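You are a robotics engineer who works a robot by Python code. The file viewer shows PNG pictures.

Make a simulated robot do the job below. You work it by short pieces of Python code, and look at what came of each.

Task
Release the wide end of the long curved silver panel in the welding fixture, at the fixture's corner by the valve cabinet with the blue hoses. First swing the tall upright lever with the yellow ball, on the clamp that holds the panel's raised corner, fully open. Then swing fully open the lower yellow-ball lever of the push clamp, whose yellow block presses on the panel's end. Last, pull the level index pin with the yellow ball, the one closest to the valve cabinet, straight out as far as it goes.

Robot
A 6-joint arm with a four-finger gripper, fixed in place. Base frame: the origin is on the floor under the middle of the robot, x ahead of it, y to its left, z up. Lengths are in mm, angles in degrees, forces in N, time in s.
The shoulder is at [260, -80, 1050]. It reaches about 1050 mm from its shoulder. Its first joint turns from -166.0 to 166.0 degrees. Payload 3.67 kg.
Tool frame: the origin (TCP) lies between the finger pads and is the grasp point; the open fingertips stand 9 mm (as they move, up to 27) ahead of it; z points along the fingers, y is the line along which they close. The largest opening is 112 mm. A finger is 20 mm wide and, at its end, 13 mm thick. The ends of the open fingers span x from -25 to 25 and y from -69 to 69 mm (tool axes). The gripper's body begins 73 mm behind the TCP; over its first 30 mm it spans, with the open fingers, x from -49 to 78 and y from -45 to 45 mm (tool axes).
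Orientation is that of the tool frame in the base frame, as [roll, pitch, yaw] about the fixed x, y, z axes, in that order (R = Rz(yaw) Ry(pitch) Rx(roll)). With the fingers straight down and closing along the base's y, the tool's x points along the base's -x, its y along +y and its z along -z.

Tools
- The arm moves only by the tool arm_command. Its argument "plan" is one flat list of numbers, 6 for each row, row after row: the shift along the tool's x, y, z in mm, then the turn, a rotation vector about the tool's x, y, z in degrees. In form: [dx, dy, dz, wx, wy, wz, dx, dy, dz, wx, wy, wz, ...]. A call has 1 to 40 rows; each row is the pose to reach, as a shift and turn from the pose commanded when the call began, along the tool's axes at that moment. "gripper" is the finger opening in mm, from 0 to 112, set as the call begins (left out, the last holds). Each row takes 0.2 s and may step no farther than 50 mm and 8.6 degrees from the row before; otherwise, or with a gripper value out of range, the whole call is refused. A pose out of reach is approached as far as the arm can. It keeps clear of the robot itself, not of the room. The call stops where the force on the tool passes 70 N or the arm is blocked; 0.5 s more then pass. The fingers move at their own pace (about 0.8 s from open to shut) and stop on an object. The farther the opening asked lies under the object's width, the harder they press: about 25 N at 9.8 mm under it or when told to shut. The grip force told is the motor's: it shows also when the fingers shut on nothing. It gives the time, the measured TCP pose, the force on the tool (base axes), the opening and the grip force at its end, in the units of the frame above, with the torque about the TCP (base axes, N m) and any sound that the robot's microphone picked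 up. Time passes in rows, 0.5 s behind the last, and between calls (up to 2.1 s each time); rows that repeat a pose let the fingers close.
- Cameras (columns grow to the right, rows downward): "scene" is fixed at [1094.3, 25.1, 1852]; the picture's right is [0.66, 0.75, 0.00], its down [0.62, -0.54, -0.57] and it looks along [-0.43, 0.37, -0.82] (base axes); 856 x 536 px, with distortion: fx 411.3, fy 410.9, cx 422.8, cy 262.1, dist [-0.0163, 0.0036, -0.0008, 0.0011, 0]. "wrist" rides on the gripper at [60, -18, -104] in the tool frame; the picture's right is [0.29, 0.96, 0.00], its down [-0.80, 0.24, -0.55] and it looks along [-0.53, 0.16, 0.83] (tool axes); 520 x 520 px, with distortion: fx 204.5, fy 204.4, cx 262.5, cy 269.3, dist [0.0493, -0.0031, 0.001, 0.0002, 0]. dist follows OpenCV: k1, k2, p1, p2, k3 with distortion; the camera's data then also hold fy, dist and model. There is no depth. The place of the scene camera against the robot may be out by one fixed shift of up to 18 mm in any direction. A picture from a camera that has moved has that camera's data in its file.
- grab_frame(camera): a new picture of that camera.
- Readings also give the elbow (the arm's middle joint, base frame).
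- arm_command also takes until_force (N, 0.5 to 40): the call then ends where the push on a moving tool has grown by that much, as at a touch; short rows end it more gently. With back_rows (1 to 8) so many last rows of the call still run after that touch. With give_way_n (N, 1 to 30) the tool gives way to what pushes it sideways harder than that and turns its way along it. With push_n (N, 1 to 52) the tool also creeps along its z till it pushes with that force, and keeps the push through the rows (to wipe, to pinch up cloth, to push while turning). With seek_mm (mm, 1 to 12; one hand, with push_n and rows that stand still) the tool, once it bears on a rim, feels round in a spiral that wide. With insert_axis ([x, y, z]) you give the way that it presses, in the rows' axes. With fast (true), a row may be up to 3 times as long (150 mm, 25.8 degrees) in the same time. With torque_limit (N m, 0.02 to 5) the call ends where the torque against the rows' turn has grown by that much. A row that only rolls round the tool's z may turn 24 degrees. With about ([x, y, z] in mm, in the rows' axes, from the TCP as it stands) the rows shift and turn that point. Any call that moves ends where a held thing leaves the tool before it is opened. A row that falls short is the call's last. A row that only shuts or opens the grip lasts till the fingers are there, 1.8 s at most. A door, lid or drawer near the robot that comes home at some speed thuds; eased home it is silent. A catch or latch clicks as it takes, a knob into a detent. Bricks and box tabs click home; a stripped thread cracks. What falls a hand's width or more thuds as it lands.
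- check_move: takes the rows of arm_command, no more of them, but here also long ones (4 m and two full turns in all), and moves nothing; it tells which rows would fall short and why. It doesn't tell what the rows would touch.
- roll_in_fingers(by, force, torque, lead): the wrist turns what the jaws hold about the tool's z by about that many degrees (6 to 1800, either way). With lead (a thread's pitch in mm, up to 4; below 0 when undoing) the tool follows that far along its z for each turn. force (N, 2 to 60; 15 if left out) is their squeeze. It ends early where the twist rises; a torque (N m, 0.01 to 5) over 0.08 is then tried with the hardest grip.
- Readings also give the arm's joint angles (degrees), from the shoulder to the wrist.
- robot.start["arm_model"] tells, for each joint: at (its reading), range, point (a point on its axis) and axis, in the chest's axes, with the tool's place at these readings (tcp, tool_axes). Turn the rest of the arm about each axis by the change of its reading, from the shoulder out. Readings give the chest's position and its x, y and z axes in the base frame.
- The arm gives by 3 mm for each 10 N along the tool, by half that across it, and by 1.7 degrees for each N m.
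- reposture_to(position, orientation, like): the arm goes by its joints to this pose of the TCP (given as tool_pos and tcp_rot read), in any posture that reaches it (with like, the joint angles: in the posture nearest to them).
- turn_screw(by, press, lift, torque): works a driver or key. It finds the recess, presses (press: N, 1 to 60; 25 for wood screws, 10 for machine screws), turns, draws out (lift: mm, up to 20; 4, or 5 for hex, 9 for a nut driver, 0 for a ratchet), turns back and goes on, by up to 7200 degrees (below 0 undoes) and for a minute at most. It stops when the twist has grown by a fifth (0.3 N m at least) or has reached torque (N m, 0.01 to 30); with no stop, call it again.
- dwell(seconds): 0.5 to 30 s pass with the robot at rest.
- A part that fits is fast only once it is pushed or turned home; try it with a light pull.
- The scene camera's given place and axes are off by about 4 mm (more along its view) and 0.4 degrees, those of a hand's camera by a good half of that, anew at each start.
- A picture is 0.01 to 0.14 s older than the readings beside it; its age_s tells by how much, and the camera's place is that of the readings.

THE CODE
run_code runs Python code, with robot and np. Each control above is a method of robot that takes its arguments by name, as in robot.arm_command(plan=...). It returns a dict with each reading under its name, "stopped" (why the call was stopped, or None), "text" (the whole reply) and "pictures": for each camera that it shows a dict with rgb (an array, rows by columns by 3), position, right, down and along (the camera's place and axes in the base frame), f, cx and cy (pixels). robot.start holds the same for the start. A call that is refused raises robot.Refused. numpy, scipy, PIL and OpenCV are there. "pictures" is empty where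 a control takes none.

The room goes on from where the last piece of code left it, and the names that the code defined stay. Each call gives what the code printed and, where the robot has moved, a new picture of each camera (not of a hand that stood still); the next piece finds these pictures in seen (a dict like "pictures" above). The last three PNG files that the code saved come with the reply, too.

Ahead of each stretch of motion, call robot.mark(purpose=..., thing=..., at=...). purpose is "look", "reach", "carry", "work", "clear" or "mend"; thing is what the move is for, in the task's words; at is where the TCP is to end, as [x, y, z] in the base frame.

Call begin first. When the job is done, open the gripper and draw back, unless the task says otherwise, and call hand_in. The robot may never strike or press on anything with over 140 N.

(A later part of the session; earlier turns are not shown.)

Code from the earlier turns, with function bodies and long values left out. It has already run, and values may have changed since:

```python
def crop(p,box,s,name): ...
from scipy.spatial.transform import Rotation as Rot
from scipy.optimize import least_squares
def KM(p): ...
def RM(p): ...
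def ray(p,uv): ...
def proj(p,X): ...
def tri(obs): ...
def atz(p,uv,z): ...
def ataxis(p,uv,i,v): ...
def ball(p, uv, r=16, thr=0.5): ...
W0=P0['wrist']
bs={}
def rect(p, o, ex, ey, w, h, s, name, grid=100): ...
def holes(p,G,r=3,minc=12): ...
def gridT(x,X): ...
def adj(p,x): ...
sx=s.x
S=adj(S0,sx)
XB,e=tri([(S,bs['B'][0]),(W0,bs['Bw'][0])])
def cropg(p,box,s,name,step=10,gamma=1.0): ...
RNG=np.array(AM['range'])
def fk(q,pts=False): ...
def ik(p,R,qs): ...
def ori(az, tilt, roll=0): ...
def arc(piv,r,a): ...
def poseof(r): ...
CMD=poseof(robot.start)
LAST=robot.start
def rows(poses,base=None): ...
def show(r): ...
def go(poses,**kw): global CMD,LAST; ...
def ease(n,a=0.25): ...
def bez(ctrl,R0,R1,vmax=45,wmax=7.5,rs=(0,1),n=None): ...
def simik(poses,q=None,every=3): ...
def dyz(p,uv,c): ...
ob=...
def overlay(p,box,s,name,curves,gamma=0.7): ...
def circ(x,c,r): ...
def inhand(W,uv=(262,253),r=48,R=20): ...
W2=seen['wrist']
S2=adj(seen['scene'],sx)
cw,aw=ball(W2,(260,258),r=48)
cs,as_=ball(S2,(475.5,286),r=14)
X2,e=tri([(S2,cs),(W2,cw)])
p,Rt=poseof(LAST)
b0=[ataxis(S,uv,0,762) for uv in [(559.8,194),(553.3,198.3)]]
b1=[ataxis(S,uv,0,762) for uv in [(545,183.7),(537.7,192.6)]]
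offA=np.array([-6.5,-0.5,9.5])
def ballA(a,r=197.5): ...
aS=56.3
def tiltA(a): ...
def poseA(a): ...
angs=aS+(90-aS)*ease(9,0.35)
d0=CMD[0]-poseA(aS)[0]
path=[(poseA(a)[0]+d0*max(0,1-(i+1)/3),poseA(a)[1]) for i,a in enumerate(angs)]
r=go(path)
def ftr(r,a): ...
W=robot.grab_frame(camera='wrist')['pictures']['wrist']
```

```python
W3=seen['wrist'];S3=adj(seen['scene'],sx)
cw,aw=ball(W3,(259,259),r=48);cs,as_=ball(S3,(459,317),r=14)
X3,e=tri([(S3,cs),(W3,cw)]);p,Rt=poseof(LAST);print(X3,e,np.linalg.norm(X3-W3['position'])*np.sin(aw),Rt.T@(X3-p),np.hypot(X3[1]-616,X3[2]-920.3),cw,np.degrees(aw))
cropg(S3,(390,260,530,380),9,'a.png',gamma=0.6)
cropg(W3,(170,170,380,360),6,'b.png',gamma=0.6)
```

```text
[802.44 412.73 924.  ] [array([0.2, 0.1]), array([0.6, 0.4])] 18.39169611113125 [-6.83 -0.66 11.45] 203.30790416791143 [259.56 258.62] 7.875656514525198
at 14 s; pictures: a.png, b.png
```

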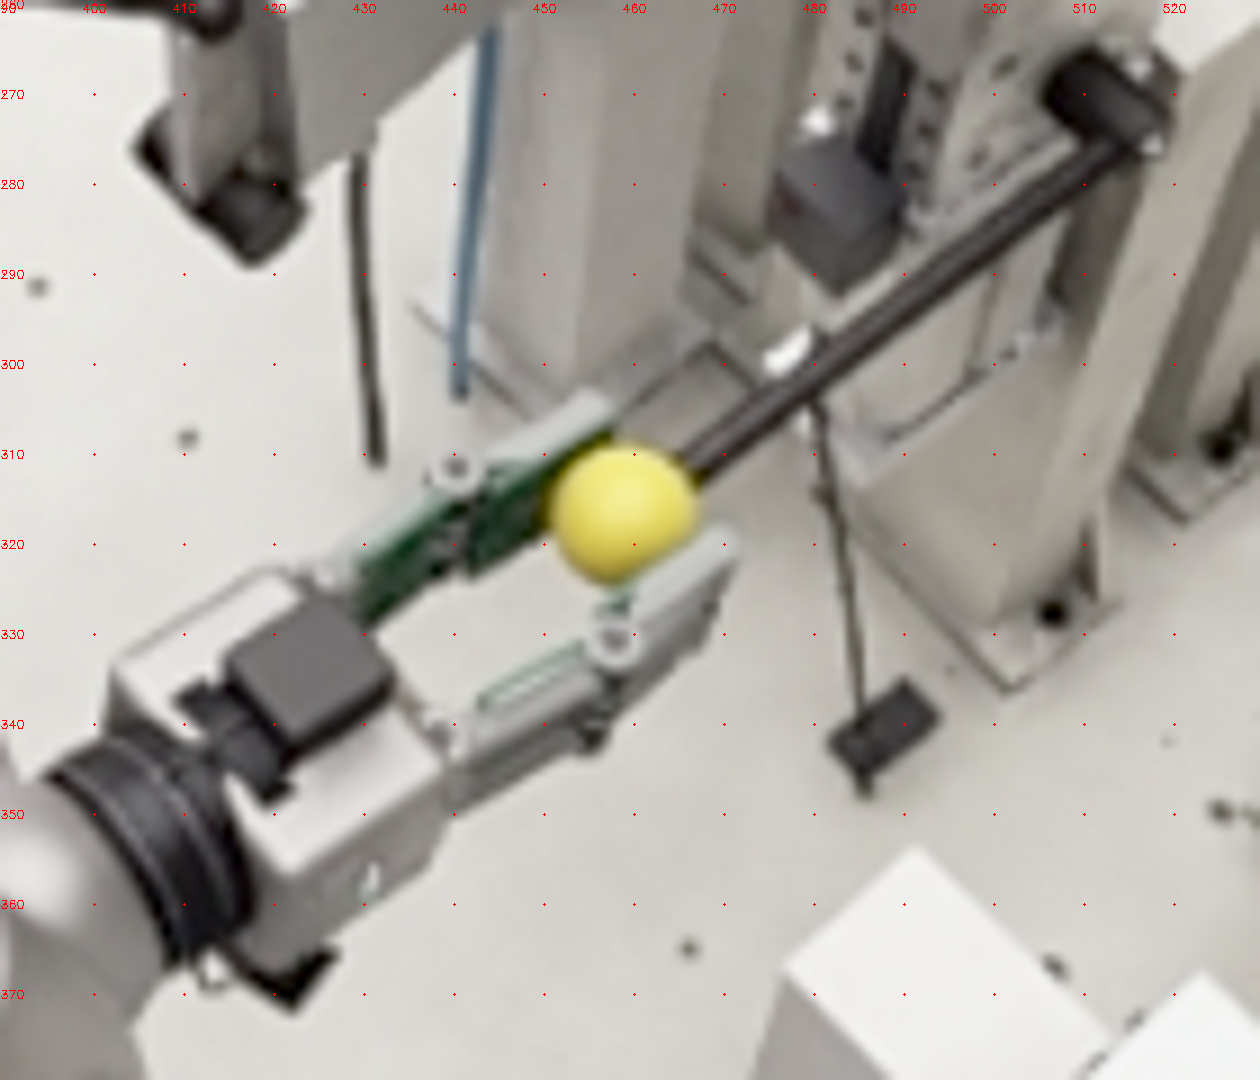

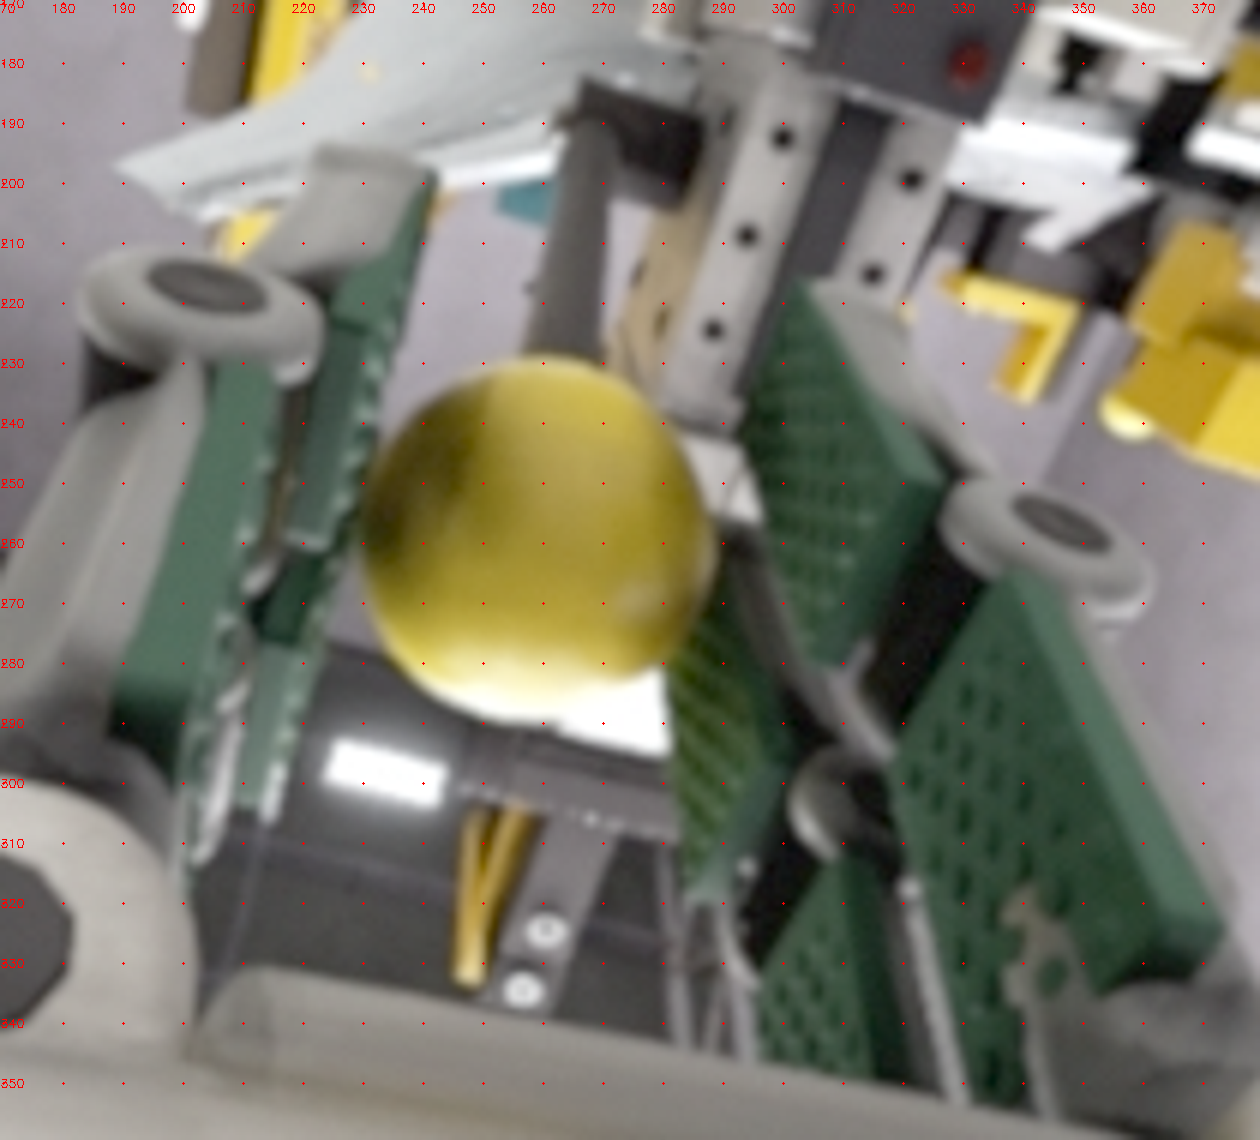

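```python
X1=np.array([812.9,589.5,1116.2])
def axd(p,uv,c,yaw):
    u=np.array([np.cos(yaw),np.sin(yaw),0]);d=ray(p,uv);n=np.cross(u,d);n/=np.linalg.norm(n);return abs(n@(np.array([805,*c])-p['position']))
ob2=ob+[(W2,(264,157.5)),(W2,(282,164.3)),(W2,(271.5,179.3)),(W2,(280,181.5)),(W3,(266.5,182.5)),(W3,(285,189.3)),(W3,(273,201.3)),(W3,(283.5,204.3))]
def res(x,w): return [axd(p,uv,x[:2],np.radians(-3))-x[2] for p,uv in ob2]+[w*(np.hypot(X[1]-x[0],X[2]-x[1])-x[3]) for X in (X1,X2,X3)]
for w in (0.01,1,2):
    s=least_squares(res,[620,915,13,205],args=(w,));print(s.x,s.fun)
cropg(S3,(495,160,580,290),9,'a.png',gamma=0.5)
```

```text
[632.33 899.52  12.38 221.53] [-1.77 -2.01 -2.1   3.39  3.29  3.06  4.7   4.14 -2.61 -2.01 -0.71 -0.76 -0.45 -1.46  0.14 -0.76 -1.8  -2.27 -0.01  0.01 -0.01]
[632.24 899.57  12.37 221.45] [-1.8  -2.04 -2.13  3.41  3.32  3.09  4.66  4.09 -2.56 -1.96 -0.7  -0.75 -0.46 -1.47  0.19 -0.71 -1.85 -2.32 -0.64  1.21 -0.57]
[632.01 899.7   12.37 221.22] [-1.88 -2.11 -2.21  3.49  3.39  3.16  4.54  3.97 -2.43 -1.83 -0.67 -0.71 -0.5  -1.51  0.34 -0.56 -2.01 -2.47 -1.17  2.35 -1.18]
at 14 s; pictures: a.png
```

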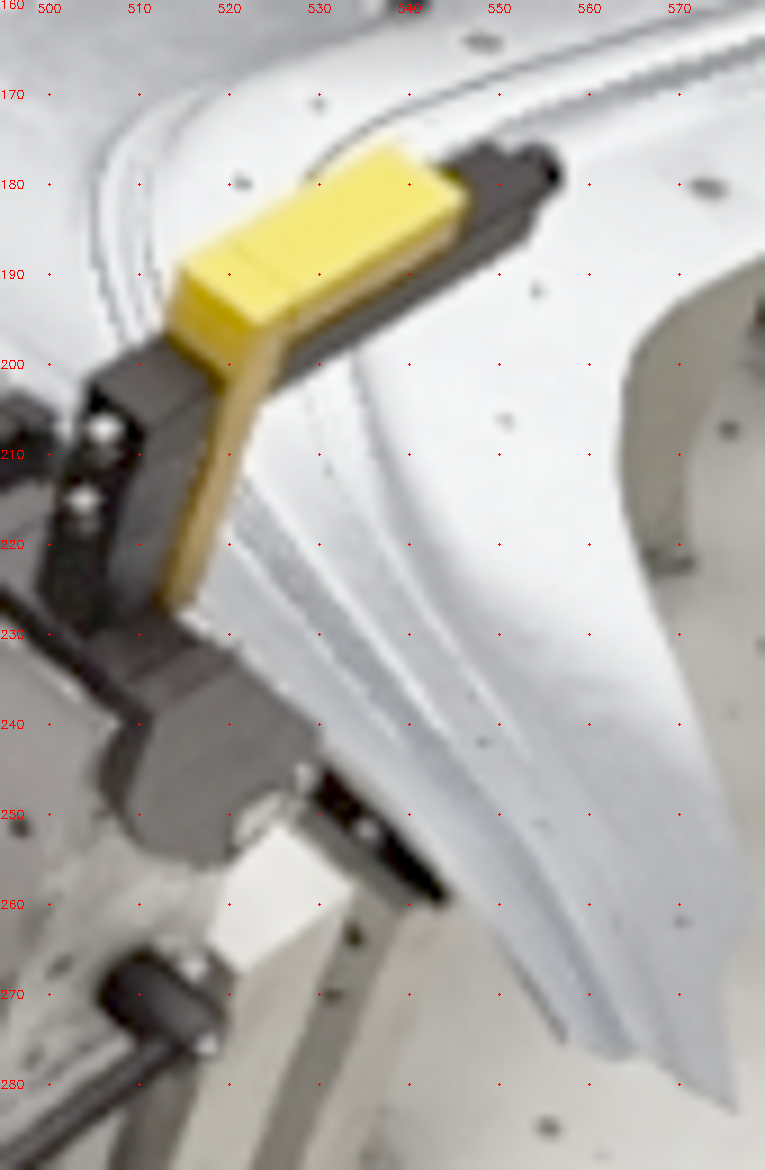

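```python
pA=np.array([0,629,902.5]);rA=np.hypot(X3[1]-pA[1],X3[2]-pA[2]);a3=np.degrees(np.arctan2(pA[1]-X3[1],X3[2]-pA[2]));print(rA,a3)
offA=np.array([-6.8,-0.7,11.5]);t3=tiltA(90)
def poseA2(a):
    X=arc(pA,rA,a);X[0]=802.2+(X[1]-X3[1])*0.053
    R=ori(87,np.interp(a,[a3,115,150],[t3,-8,-12]));return X-R@offA,R
d0=CMD[0]-poseA2(a3)[0];print(d0)
angs=np.arange(a3+2.5,152,2.5)
path=[(poseA2(a)[0]+d0*max(0,1-(i+1)/4),poseA2(a)[1]) for i,a in enumerate(angs)]
simik(path,every=5)
r=go(path,until_force=10)
p,Rt=poseof(r);Xb=p+Rt@offA;an=np.degrees(np.arctan2(pA[1]-Xb[1],Xb[2]-pA[2]));print(Xb,an,ftr(r,an))
```

```text
217.34013336626654 84.32328361584014
[-0.06  7.78 -3.68]
0 [801. 406. 906.] [ -23.   57.    0.   86.  107.   69. -144.] 0.0 [ 605.   70. 1248.  789.  171.  934.]
5 [801. 403. 861.] [ -22.   65.    0.   82.  112.   76. -150.] 0.0 [ 631.   74. 1192.  789.  167.  861.]
10 [802. 417. 814.] [ -23.   75.    0.   75.  116.   83. -153.] 0.0 [ 645.   87. 1123.  789.  182.  788.]
15 [803. 439. 771.] [ -25.   82.    0.   66.  119.   84. -153.] 0.0 [ 645.  101. 1067.  791.  206.  734.]
20 [805. 470. 735.] [ -27.   89.    0.   56.  121.   83. -151.] 0.0 [ 636.  116. 1014.  792.  238.  692.]
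25 [807. 508. 707.] [ -30.   97.    0.   43.  124.   79. -147.] 0.0 [618. 130. 959. 795. 277. 658.]
26 [807. 517. 702.] [ -31.   99.    0.   40.  124.   78. -146.] 0.0 [614. 133. 948. 795. 286. 653.]
{'stopped': "stopped in row 2: the force on the tool changed by as much as was asked; the commanded pose now lies on the row's line, as far along as the tool got", 'time': 15.0, 'tool_pos': [800.5, 399.9, 911.4], 'tcp_rot': [-178.1, 84.0, -91.4], 'contact_force': [-1.5, -2.8, 2.4], 'torque': [0.07, 0.12, 0.12], 'opening': 39.2, 'finger_force': 24.7, 'joint angles': [-22.8, 56.0, 0.0, 86.9, 107.7, 69.6, -145.0]}
["joints allow a turn about the tool's z of: [310.0, -20.0]", "stopped in row 2: the force on the tool changed by as much as was asked; the commanded pose now lies on the row's line, as far along as the tool got"]
[801.88 411.99 916.96] 86.18689289071837 tang -2.2 rad 3.0 x -1.5
at 15 s; pictures: scene, wrist
```

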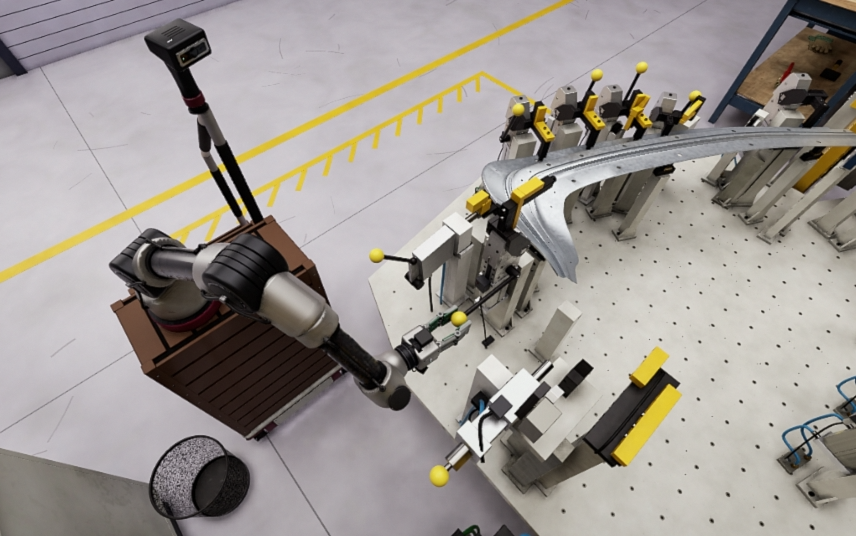

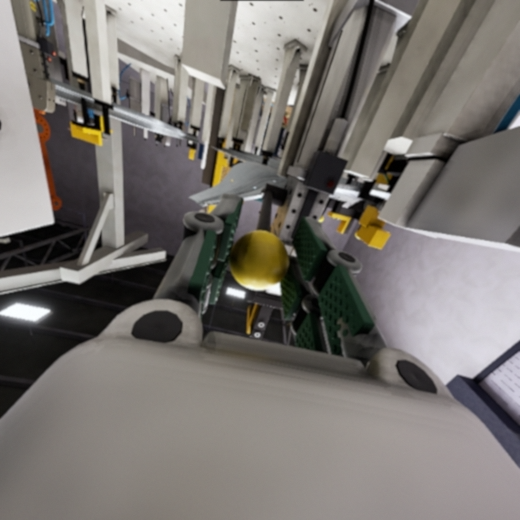

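```python
CMD=(CMD[0]+np.array([0.3,0.8,-0.8]),CMD[1])
angs=np.arange(an+2.8,152,2.5)
path=[poseA2(a) for a in angs]
r=go(path,until_force=16)
p,Rt=poseof(r);Xb=p+Rt@offA;an=np.degrees(np.arctan2(pA[1]-Xb[1],Xb[2]-pA[2]));print(Xb,an,ftr(r,an))
```

```text
{'stopped': "stopped in row 2: the force on the tool changed by as much as was asked; the commanded pose now lies on the row's line, as far along as the tool got", 'time': 16.1, 'tool_pos': [801.9, 399.9, 910.3], 'tcp_rot': [-176.7, 84.3, -89.5], 'contact_force': [-1.2, 0.5, -0.2], 'torque': [-0.04, -0.22, -0.14], 'opening': 39.2, 'finger_force': 24.8, 'joint angles': [-22.8, 56.5, 0.0, 86.4, 107.5, 70.3, -145.2]}
["joints allow a turn about the tool's z of: [310.0, -20.0]", "stopped in row 2: the force on the tool changed by as much as was asked; the commanded pose now lies on the row's line, as far along as the tool got"]
[803.16 411.97 915.93] 86.45896443227817 tang 0.2 rad -0.5 x -1.2
at 16 s; pictures: scene, wrist
```

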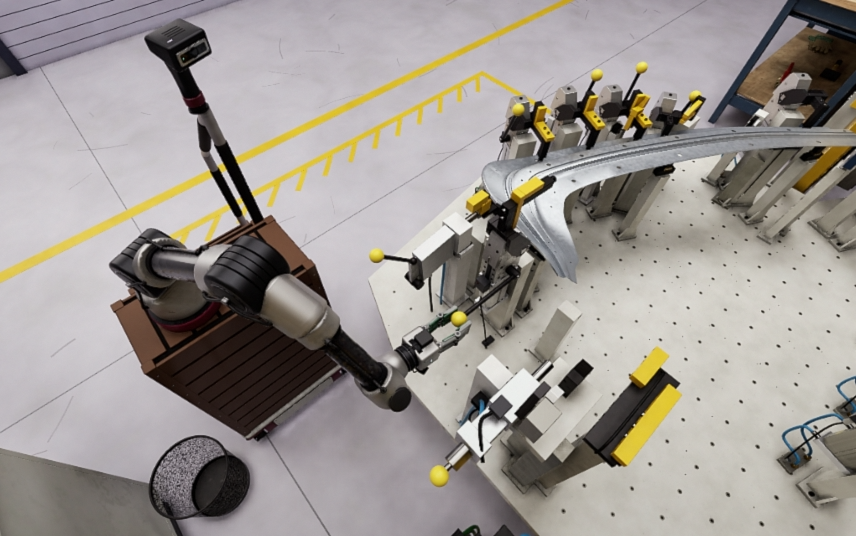

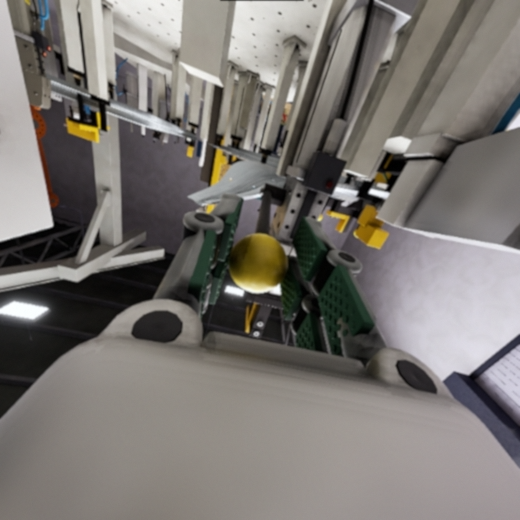

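```python
W4=seen['wrist'];S4=adj(seen['scene'],sx)
print(ball(S3,(459,317),r=14),ball(S4,(459,318),r=14))
cw,aw=ball(W4,(258,263),r=48);cs,as_=ball(S4,(459,318),r=14)
X4,e=tri([(S4,cs),(W4,cw)]);p,Rt=poseof(LAST);print(X4,e,Rt.T@(X4-p))
cropg(S4,(440,160,580,335),7,'a.png',gamma=0.5)
cropg(W4,(200,130,400,350),6,'b.png',gamma=0.6)
```

```text
(array([458.51, 316.28]), np.float64(0.017827104327543784)) (array([458.13, 317.92]), np.float64(0.01792363995719725))
[803.34 411.78 917.09] [array([0.3, 0.2]), array([1.2, 0.8])] [-7.94 -0.9  11.21]
at 16 s; pictures: a.png, b.png
```

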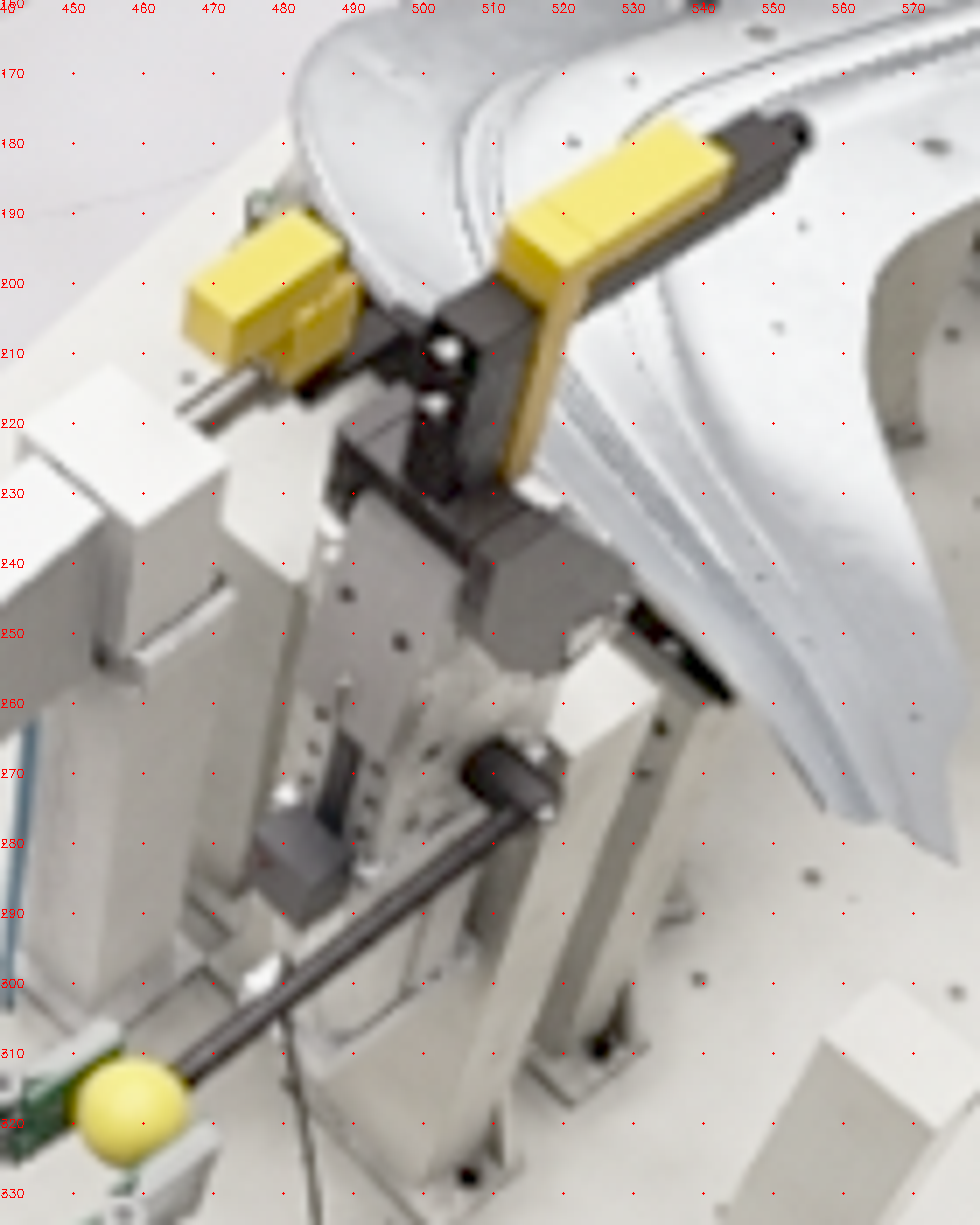

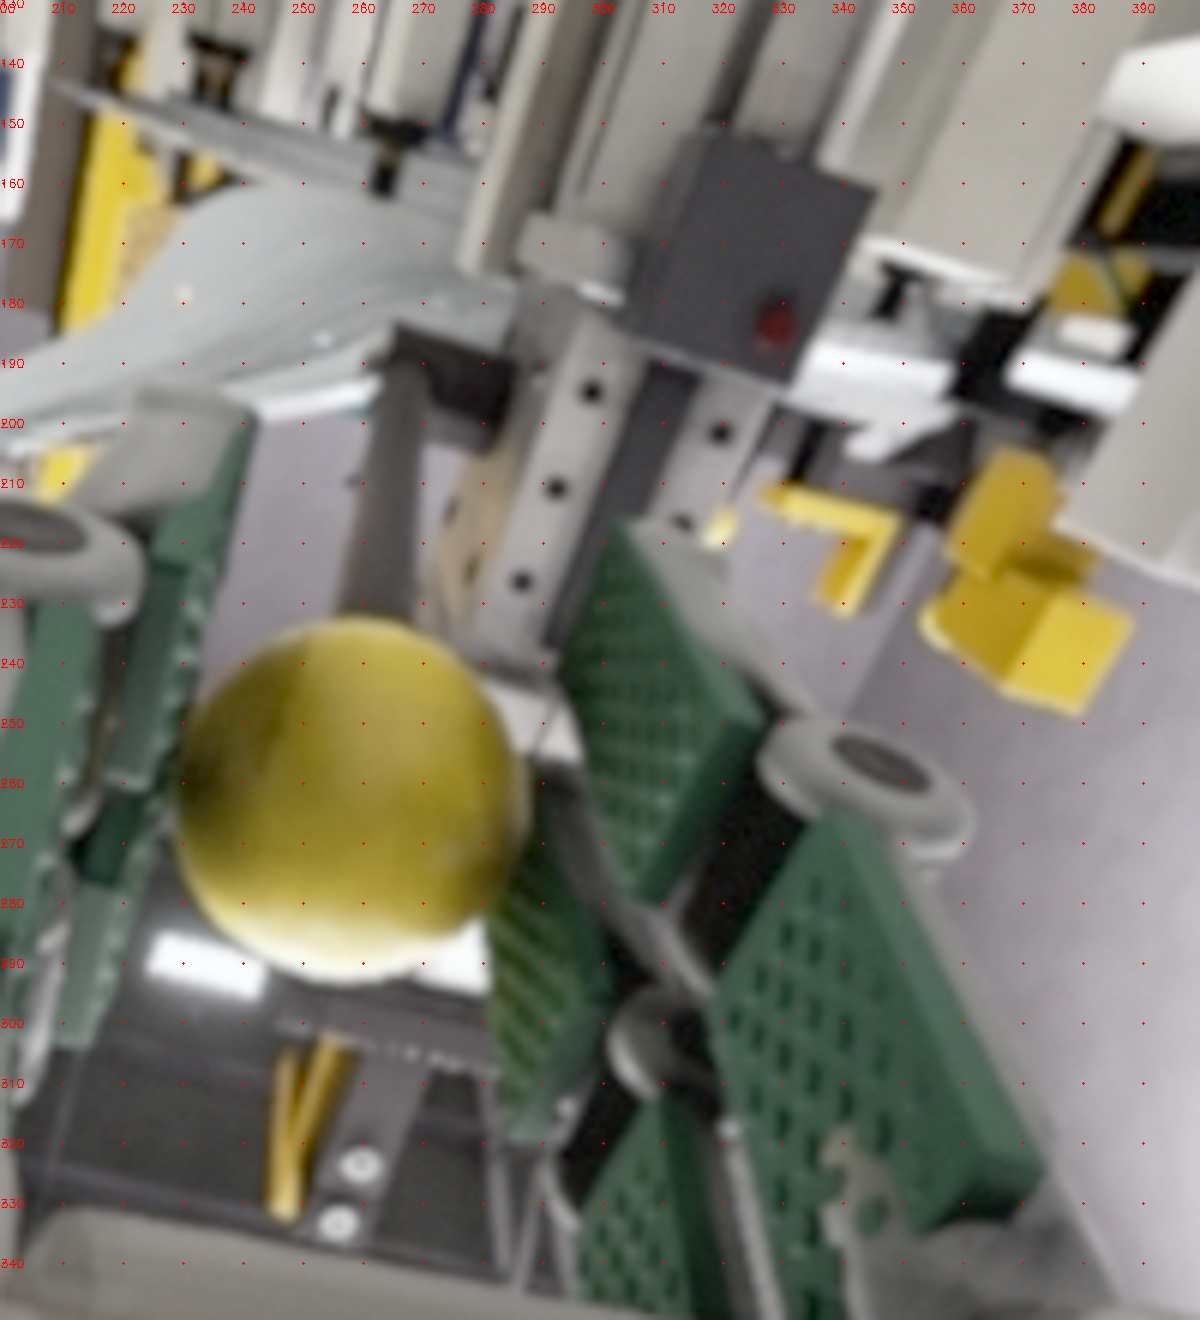

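```python
t1,e1=tri([(S4,(503.3,209.3)),(W4,(256,333.3))]);t2,e2=tri([(S4,(501.7,217.3)),(W4,(259.5,323.5))]);print(t1,e1,t2,e2)
u=np.array([np.cos(np.radians(-3)),np.sin(np.radians(-3)),0])
def onpl(p,uv,X0,n): d=ray(p,uv);return p['position']+d*((X0-p['position'])@n)/(d@n)
b0=[onpl(S,uv,t1,u) for uv in [(559.8,194),(553.3,198.3)]];b1=[onpl(S,uv,t1,u) for uv in [(545,183.7),(537.7,192.6)]];b2=[t1,t2]
for b in (b0,b1,b2): d=b[0]-b[1];print(b,np.degrees(np.arctan2(d[2],d[1])),np.linalg.norm(d))
Pn=np.array([b0,b1,b2])[:,:,1:]
s=least_squares(lambda x:np.r_[np.linalg.norm(Pn[:,0]-x[:2],axis=1)-x[2],np.linalg.norm(Pn[:,1]-x[:2],axis=1)-x[3]],[640,1000,180,155]);print(s.x,s.fun)
print(np.degrees(np.arctan2(*(Pn[:,0]-s.x[:2]).T[::-1])))
```

```text
[ 747.47  583.63 1144.12] [array([0.2, 0.1]), array([0.2, 0.1])] [ 748.35  583.22 1118.19] [array([0.1, 0. ]), array([0.1, 0.1])]
[array([ 759.53,  813.63, 1047.14]), array([ 758.18,  787.89, 1047.56])] -0.9344809330888696 25.78224793659278
[array([ 754.76,  722.73, 1139.29]), array([ 753.75,  703.3 , 1121.77])] 42.03223246329584 26.18739152605562
[array([ 747.47,  583.63, 1144.12]), array([ 748.35,  583.22, 1118.19])] 89.07422272142006 25.949487930521286
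[647.55 973.69 181.83 158.33] [-0.23  0.04  0.19  0.26 -0.11 -0.16]
[ 23.86  65.58 110.56]
at 16 s; pictures: none, as the robot has not moved
```

```python
pivB=np.array([532,474,745.]);rB=np.hypot(XB[1]-474,XB[2]-745);print(rB,np.degrees(np.arctan2(474-XB[1],XB[2]-745)))
RN=RNG.copy();RNG[6]=[-260,260]
for az in (90,100):
  print('az',az)
  for a in (28,55,80,100,120,140):
    row=[]
    for t in (110,100,90,80,70,60,45,30):
        R=ori(90,t);R=Rot.from_rotvec([0,0,np.radians(az-90)]).as_matrix()@R
        q,e=ik(arc(pivB,rB,a),R,[-45,40,0,120,60 if t<85 else 0,25,-100 if t<85 else -30]);row.append('%4d:(%4d %3d %4d|%d)'%(t,q[4],q[5],q[6],q[3]))
    print(a,' '.join(row))
RNG[:]=RN
cropg(W2,(360,0,520,200),6,'a.png',gamma=0.7)
```

```text
225.9566254320497 28.048592795668554
az 90
28  110:(  -7  68  -16|96)  100:(  -4  56  -19|102)   90:(   0  45  -23|108)   80:(   7  35  -31|113)   70:(  21  26  -46|116)   60:(  45  22  -73|118)   45:(  88  29 -122|122)   30:( 110  47 -152|128)
55  110:( -10  52  -16|112)  100:(  -6  41  -20|117)   90:(   0  31  -27|122)   80:(  13  22  -42|125)   70:(  40  18  -72|126)   60:(  72  21 -111|126)   45:( 102  36 -151|131)   30:( 111  56 -170|134)
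80  110:( -13  38  -13|119)  100:( -10  26  -18|124)   90:(   0  16  -30|128)   80:(  31  10  -65|127)   70:(  75  14 -118|126)   60:( 102  24 -154|129)   45:( 113  43 -176|133)   30:( 112  62 -186|133)
100  110:( -16  30   -9|117)  100:( -15  17  -12|123)   90:(   0   7  -30|125)   80:(  57   7  -94|121)   70:( 107  16 -156|123)   60:( 119  29 -177|127)   45:( 120  48 -188|129)   30:( 115  64 -193|126)
120  110:( -17  28   -7|109)  100:( -17  14   -9|115)   90:(   0   3  -28|118)   80:(  74   6 -112|112)   70:( 123  18 -173|117)   60:( 128  31 -184|120)   45:( 125  50 -191|121)   30:( 119  66 -194|117)
140  110:( -13  32   -9|95)  100:( -12  18  -11|102)   90:(   0   6  -25|106)   80:(  64   5  -96|101)   70:( 123  16 -167|106)   60:( 131  30 -181|110)   45:( 129  49 -187|110)   30:( 124  65 -190|107)
az 100
28  110:( -10  65  -23|98)  100:(  -6  55  -27|103)   90:(   0  45  -33|108)   80:(   9  37  -44|111)   70:(  25  31  -60|114)   60:(  46  29  -84|115)   45:(  78  36 -121|118)   30:(  97  50 -146|122)
55  110:( -13  50  -22|114)  100:(  -8  40  -27|119)   90:(   0  31  -37|122)   80:(  16  24  -55|124)   70:(  40  22  -83|124)   60:(  65  26 -114|124)   45:(  89  40 -146|127)   30:(  98  56 -164|129)
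80  110:( -19  35  -17|121)  100:( -14  25  -23|125)   90:(   0  16  -40|128)   80:(  32  13  -76|126)   70:(  67  17 -119|125)   60:(  88  26 -148|126)   45:(  99  43 -169|128)   30:( 100  59 -179|127)
100  110:( -24  28  -11|120)  100:( -22  15  -15|125)   90:(   0   7  -40|125)   80:(  54   9 -101|120)   70:(  91  17 -148|121)   60:( 104  28 -169|123)   45:( 106  45 -181|124)   30:( 103  61 -186|121)
120  110:( -25  25   -8|112)  100:( -28  12   -7|118)   90:(   0   3  -38|118)   80:(  67   8 -114|111)   70:( 104  17 -162|114)   60:( 113  29 -177|116)   45:( 112  46 -185|116)   30:( 107  62 -188|112)
140  110:( -20  29  -11|98)  100:( -20  16  -13|104)   90:(   0   6  -35|106)   80:(  59   7 -102|101)   70:( 103  16 -156|103)   60:( 115  28 -174|106)   45:( 116  45 -182|105)   30:( 112  61 -185|101)
at 16 s; pictures: a.png
```

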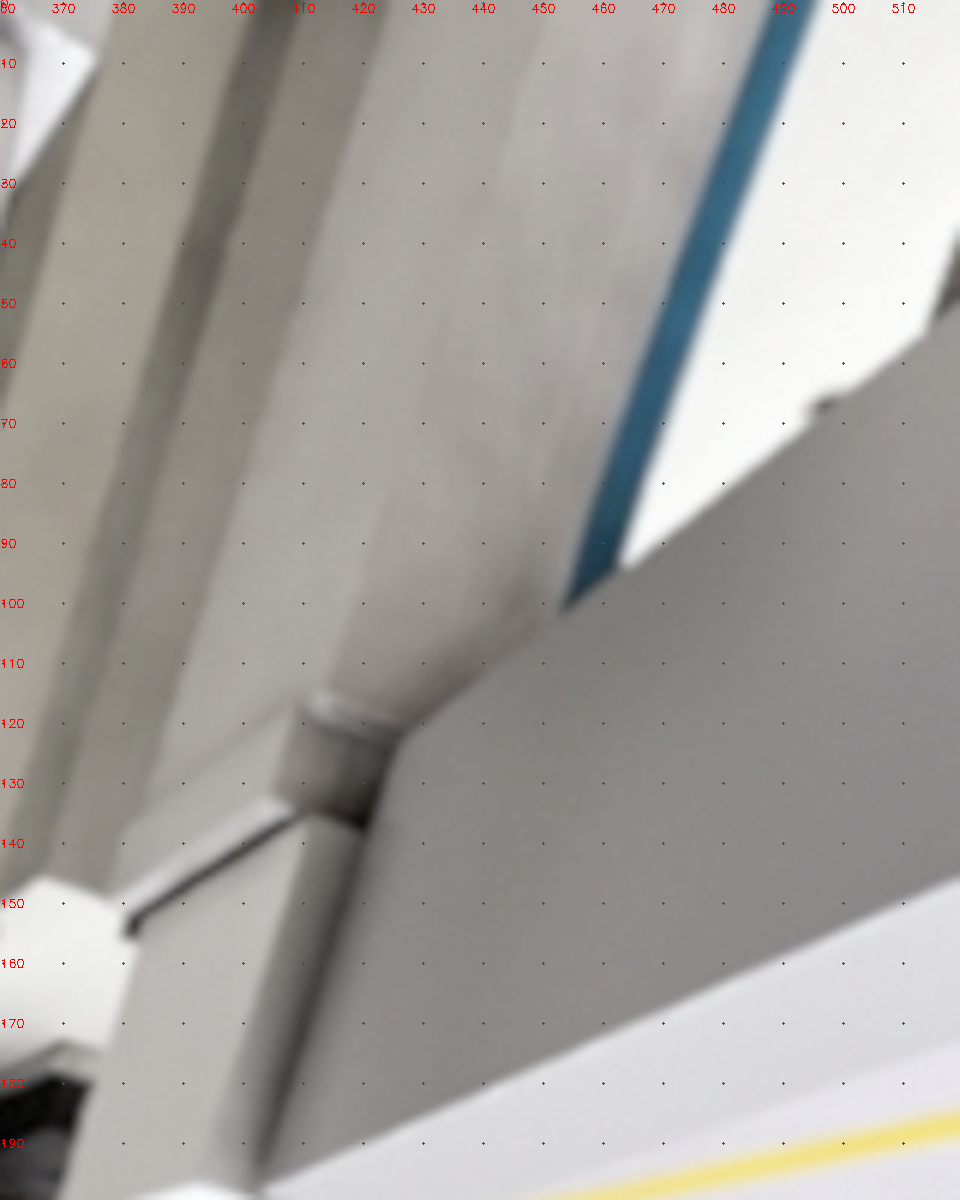

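```python
p0,R0=CMD
back=p0-55*R0[:,2]+np.array([0,0,5])
RB=ori(90,90);preB=XB+np.array([0,-3,85])
p1=[(p0,R0)]+bez([p0,back],R0,R0,vmax=30)
p2=bez([back,back+np.array([-30,-50,70]),preB+np.array([40,-40,110]),preB],R0,RB)
q=simik(p1);simik(p2,q,every=2)
print(robot.check_move(plan=rows(p1+p2))['text'])
```

```text
0 [802. 400. 910.] [ -23.   57.    0.   86.  107.   70. -145.] 0.0 [ 607.   66. 1248.  790.  165.  934.]
2 [799. 345. 921.] [ -18.   54.    0.   91.  104.   73. -146.] 0.0 [ 608.   34. 1267.  788.  110.  944.]
0 [797. 342. 925.] [ -18.   53.    0.   92.  103.   72. -145.] 0.0 [ 603.   32. 1275.  786.  108.  954.]
2 [779. 329. 952.] [ -19.   44.    0.   96.   97.   65. -140.] 0.0 [ 567.   25. 1325.  769.  102. 1015.]
4 [738. 320. 994.] [ -23.   32.    0.  102.   83.   52. -125.] 0.0 [ 494.   22. 1391.  730.  115. 1111.]
6 [ 690.  320. 1030.] [-32.  21.   0. 105.  61.  42. -99.] 0.0 [ 419.   22. 1432.  684.  150. 1195.]
8 [ 637.  326. 1058.] [-44.  14.   0. 107.  34.  41. -67.] 0.0 [ 361.   19. 1452.  633.  203. 1260.]
10 [ 580.  340. 1068.] [-56.  12.   0. 107.  12.  47. -41.] 0.0 [ 331.   27. 1456.  578.  272. 1295.]
12 [ 540.  358. 1045.] [-64.  17.   0. 105.   2.  54. -27.] 0.0 [ 329.   64. 1445.  540.  339. 1281.]
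14 [ 532.  365. 1029.] [-66.  20.   0. 103.  -0.  57. -24.] 0.0 [ 332.   84. 1436.  532.  365. 1266.]
every row is in reach
at 16 s; pictures: scene, wrist
```

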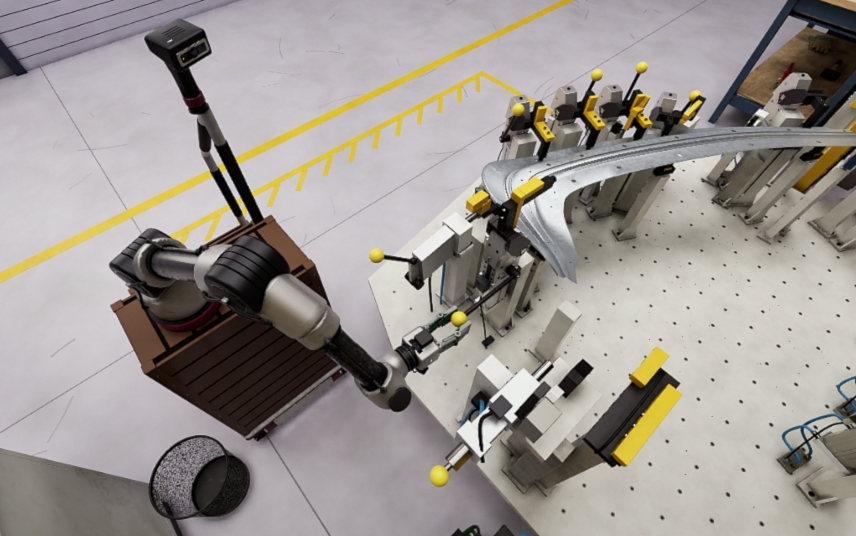

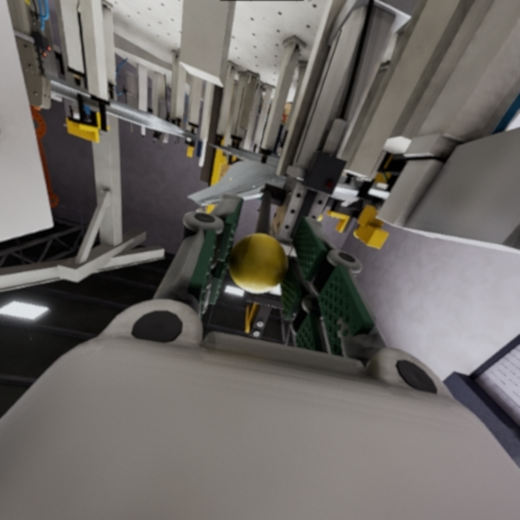

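```python
robot.mark(purpose='clear',thing='tall upright lever with the yellow ball',at=[float(v) for v in back])
r=go(p1,gripper=66)
if not r['stopped'] and r['opening']>55 and np.linalg.norm(r['contact_force'])<5:
    robot.mark(purpose='reach',thing='lower yellow-ball lever of the push clamp',at=[float(v) for v in preB])
    r=go(p2)
```

```text
{'stopped': None, 'time': 17.6, 'tool_pos': [798.3, 344.9, 920.7], 'tcp_rot': [-177.5, 84.3, -90.2], 'contact_force': [-0.4, 0.0, 0.2], 'torque': [0.0, -0.02, 0.03], 'opening': 65.9, 'finger_force': 0.0, 'joint angles': [-18.1, 53.5, 0.0, 91.5, 104.1, 73.4, -146.3]}
["joints allow a turn about the tool's z of: [310.0, -20.0]"]
{'stopped': None, 'time': 20.9, 'tool_pos': [531.7, 364.1, 1032.0], 'tcp_rot': [179.7, -0.2, -90.3], 'contact_force': [0.2, -0.1, 0.2], 'torque': [0.0, -0.01, -0.03], 'opening': 65.9, 'finger_force': 0.0, 'joint angles': [-66.1, 19.3, 0.0, 102.9, 0.3, 58.1, -23.8]}
["joints allow a turn about the tool's z of: [190.0, -140.0]"]
at 21 s; pictures: scene, wrist
```

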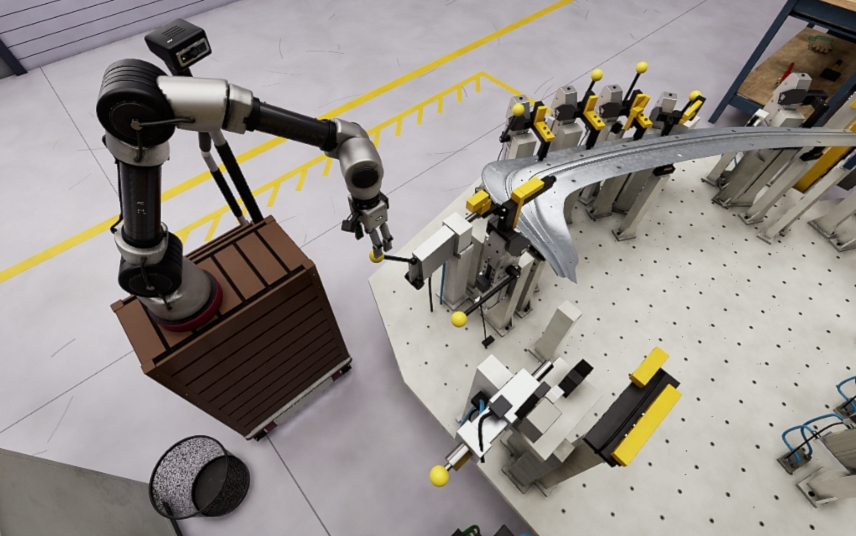

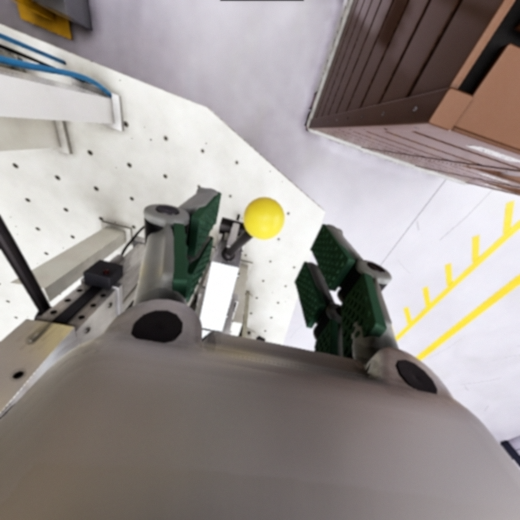

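```python
W5=seen['wrist'];S5=adj(seen['scene'],sx)
print('A ball',ball(S5,(459,318),r=14))
cw,aw=ball(W5,(264,218),r=34);print(cw)
XB2,e=tri([(S,bs['B'][0]),(W5,cw),(W0,bs['Bw'][0])]);print(XB2,e,np.linalg.norm(XB2-W5['position'])*np.sin(aw))
print(tri([(S,bs['B'][0]),(W5,cw)]))
cropg(W5,(190,190,300,340),8,'a.png',gamma=0.6)
cropg(S,(395,245,435,295),22,'b.png',gamma=0.45,step=5)
cropg(W0,(258,248,288,290),24,'c.png',gamma=0.6,step=5)
```

```text
A ball (array([458.49, 318.47]), np.float64(0.018605920234468675))
[263.6  218.71]
[531.71 368.22 944.85] [array([ 0.3, -0.5]), array([-0.5, -1.3]), array([-0.1, -0.2])] 19.26559279091139
(array([530.48, 369.13, 941.77]), [array([ 0.4, -0.3]), array([ 0.4, -1.2])])
at 21 s; pictures: a.png, b.png, c.png
```

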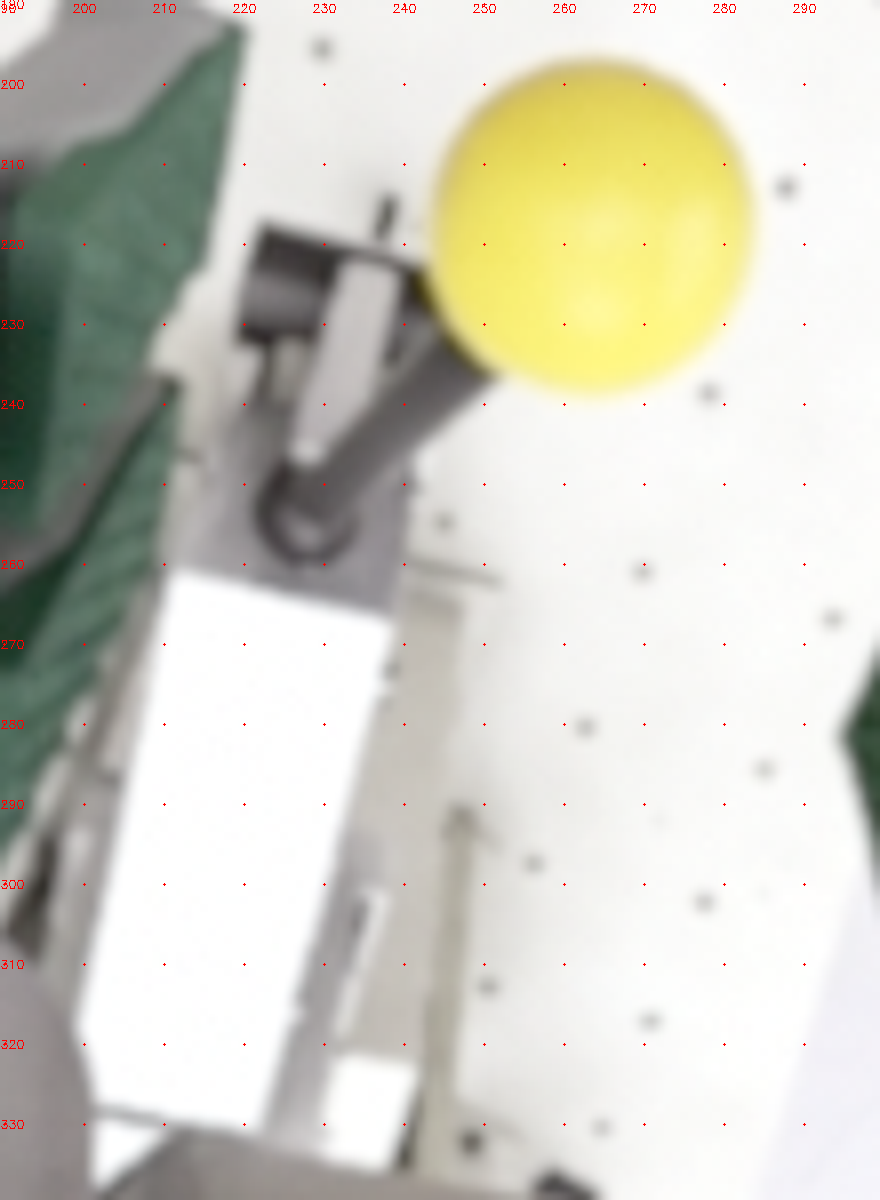

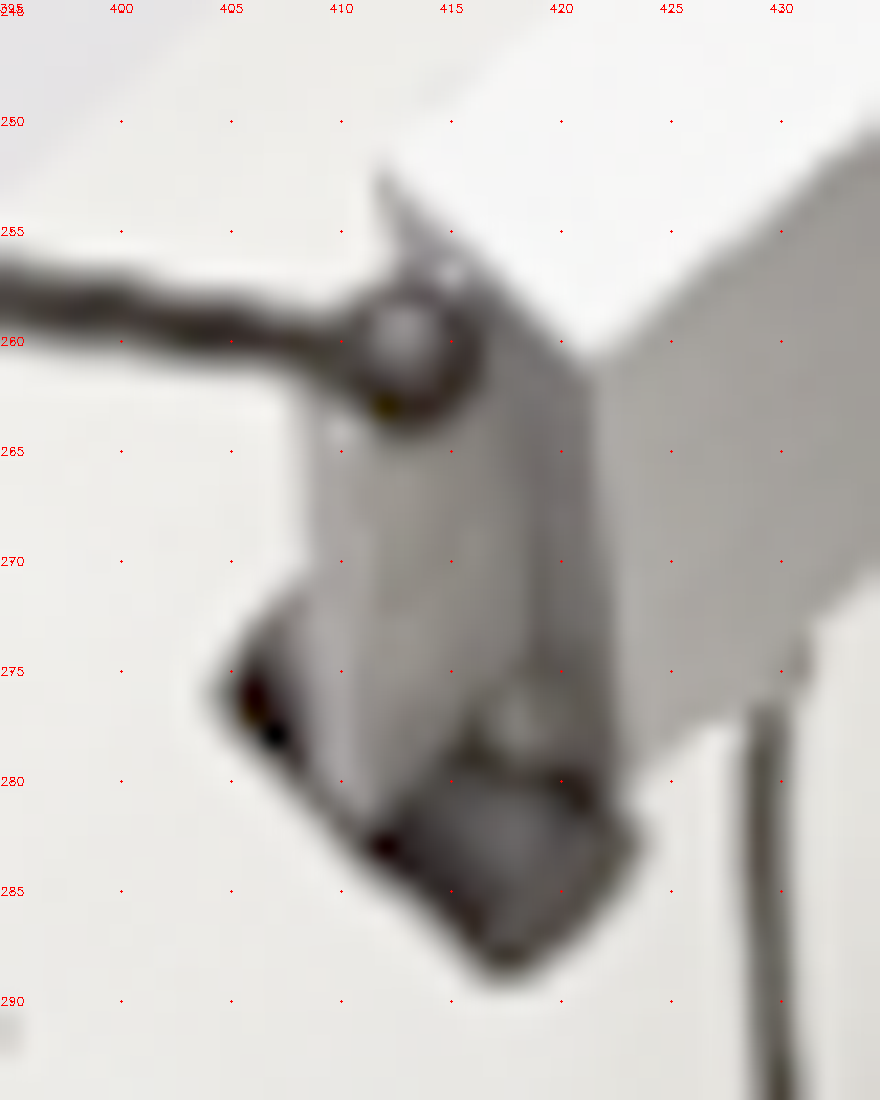

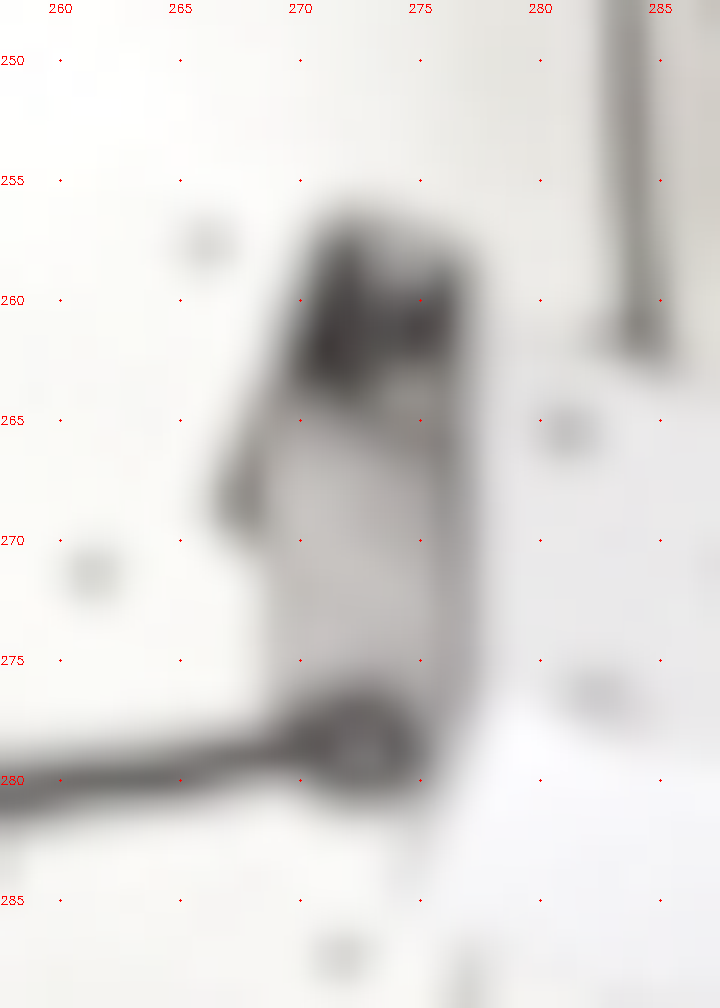

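```python
c1=tri([(S,(412,251.7)),(W0,(278,277)),(W5,(238.7,267.5))]);c2=tri([(S,(421.3,260.9)),(W0,(275.2,286)),(W5,(211,261))]);print(c1,c2)
c3=tri([(S,(444.5,224.5)),(W0,(312,288.5)),(W5,(222.3,330.5))]);c4=tri([(S,(454.5,233)),(W0,(306.8,297))]);print(c3,c4)
print('joint',tri([(S,(413,260.3)),(W0,(272.5,278.6)),(W5,(227.7,253.5))]))
# body side edges seen from above
for z in (859,): print([atz(W5,uv,z) for uv in [(211,261),(238.7,267.5),(199,317),(222.3,330.5)]])
obB=[(S,(404.4,277.2)),(S,(410,282.7)),(S,(416,288.8)),(S,(423.8,282)),(W5,(222.3,217)),(W5,(232,219.9)),(W5,(242,222.6)),(W5,(219.5,232.2)),(W0,(270.5,257.5)),(W0,(268.7,262.5)),(W0,(266.5,268)),(W0,(277.2,259))]
def axd2(p,uv,c,u):
    d=ray(p,uv);n=np.cross(u,d);n/=np.linalg.norm(n);return abs(n@(np.array([558,*c])-p['position']))
for yaw in (None,0,-2,2):
    f=lambda x:[axd2(p,uv,x[:2],np.array([np.cos(np.radians(x[3] if yaw is None else yaw)),np.sin(np.radians(x[3] if yaw is None else yaw)),0]))-x[2] for p,uv in obB]
    s=least_squares(f,[474,745,15,0]);print(yaw,s.x,s.fun)
print(tri([(S,(420.4,286)),(W5,(220.6,224.6))]))
```

```text
(array([537.89, 485.9 , 860.23]), [array([ 0.1, -0.5]), array([-0. , -0.1]), array([-0.6, -0.7])]) (array([581.12, 487.24, 859.29]), [array([ 0.8, -0.7]), array([-0.6, -0.4]), array([ 0. , -0.2])])
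(array([537.03, 616.21, 881.3 ]), [array([ 0.1, -0.5]), array([-0.1, -0.2]), array([-0.4, -0.5])]) (array([581.57, 615.2 , 880.78]), [array([ 0.1, -0.1]), array([-0.1, -0.1])])
joint (array([558.68, 471.96, 849.74]), [array([ 0.1, -0.1]), array([0., 0.]), array([ 0.1, -0.3])])
[array([581.17, 487.84, 859.  ]), array([536.59, 487.7 , 859.  ]), array([584.03, 618.58, 859.  ]), array([534.6 , 644.68, 859.  ])]
None [474.01 741.01  15.02   0.89] [ 0.36  0.74  1.6   0.41 -0.05 -0.71 -0.85  0.64 -0.78 -0.67  0.35 -1.04]
0 [473.57 742.52  15.03   0.  ] [ 0.93  0.91  1.35  0.65 -0.34 -0.71 -0.56  0.78 -0.54 -0.81 -0.24 -1.42]
-2 [472.13 747.2   15.     0.  ] [ 2.17  1.25  0.74  1.24 -0.91 -0.64  0.17  0.98 -0.04 -1.17 -1.59 -2.21]
2 [474.43 739.48  15.     0.  ] [-0.35  0.52  1.91  0.12  0.33 -0.68 -1.2   0.43 -1.1  -0.5   1.08 -0.55]
(array([587.68, 475.1 , 738.88]), [array([ 0.2, -0.2]), array([ 0. , -0.3])])
at 21 s; pictures: none, as the robot has not moved
```

```python
XB3=np.array([531.0,368.7,943.5]);tgt=XB3+np.array([0,0,2.0])
robot.mark(purpose='reach',thing='lower yellow-ball lever of the push clamp',at=[float(v) for v in tgt])
r=go(bez([CMD[0],tgt+[0,0,40],tgt],CMD[1],RB,vmax=25))
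if not r['stopped'] and np.linalg.norm(r['contact_force'])<5:
    r=go([CMD],gripper=0)
```

```text
{'stopped': None, 'time': 22.3, 'tool_pos': [530.9, 368.5, 948.9], 'tcp_rot': [179.6, -0.1, -90.3], 'contact_force': [-0.2, -0.3, 0.2], 'torque': [-0.01, 0.01, -0.01], 'opening': 65.9, 'finger_force': 0.1, 'joint angles': [-66.3, 25.5, 0.0, 107.8, 0.5, 46.8, -23.7]}
["joints allow a turn about the tool's z of: [190.0, -150.0]"]
{'stopped': None, 'time': 23.4, 'tool_pos': [531.3, 368.0, 947.5], 'tcp_rot': [179.6, 0.2, -90.2], 'contact_force': [-2.0, -0.8, 2.4], 'torque': [0.01, 0.38, 0.05], 'opening': 37.5, 'finger_force': 25.3, 'joint angles': [-66.4, 25.4, 0.0, 108.1, 0.5, 46.5, -23.6]}
['mean force: [-0.63, -0.08, 0.94]', "joints allow a turn about the tool's z of: [190.0, -150.0]"]
at 23 s; pictures: scene, wrist
```

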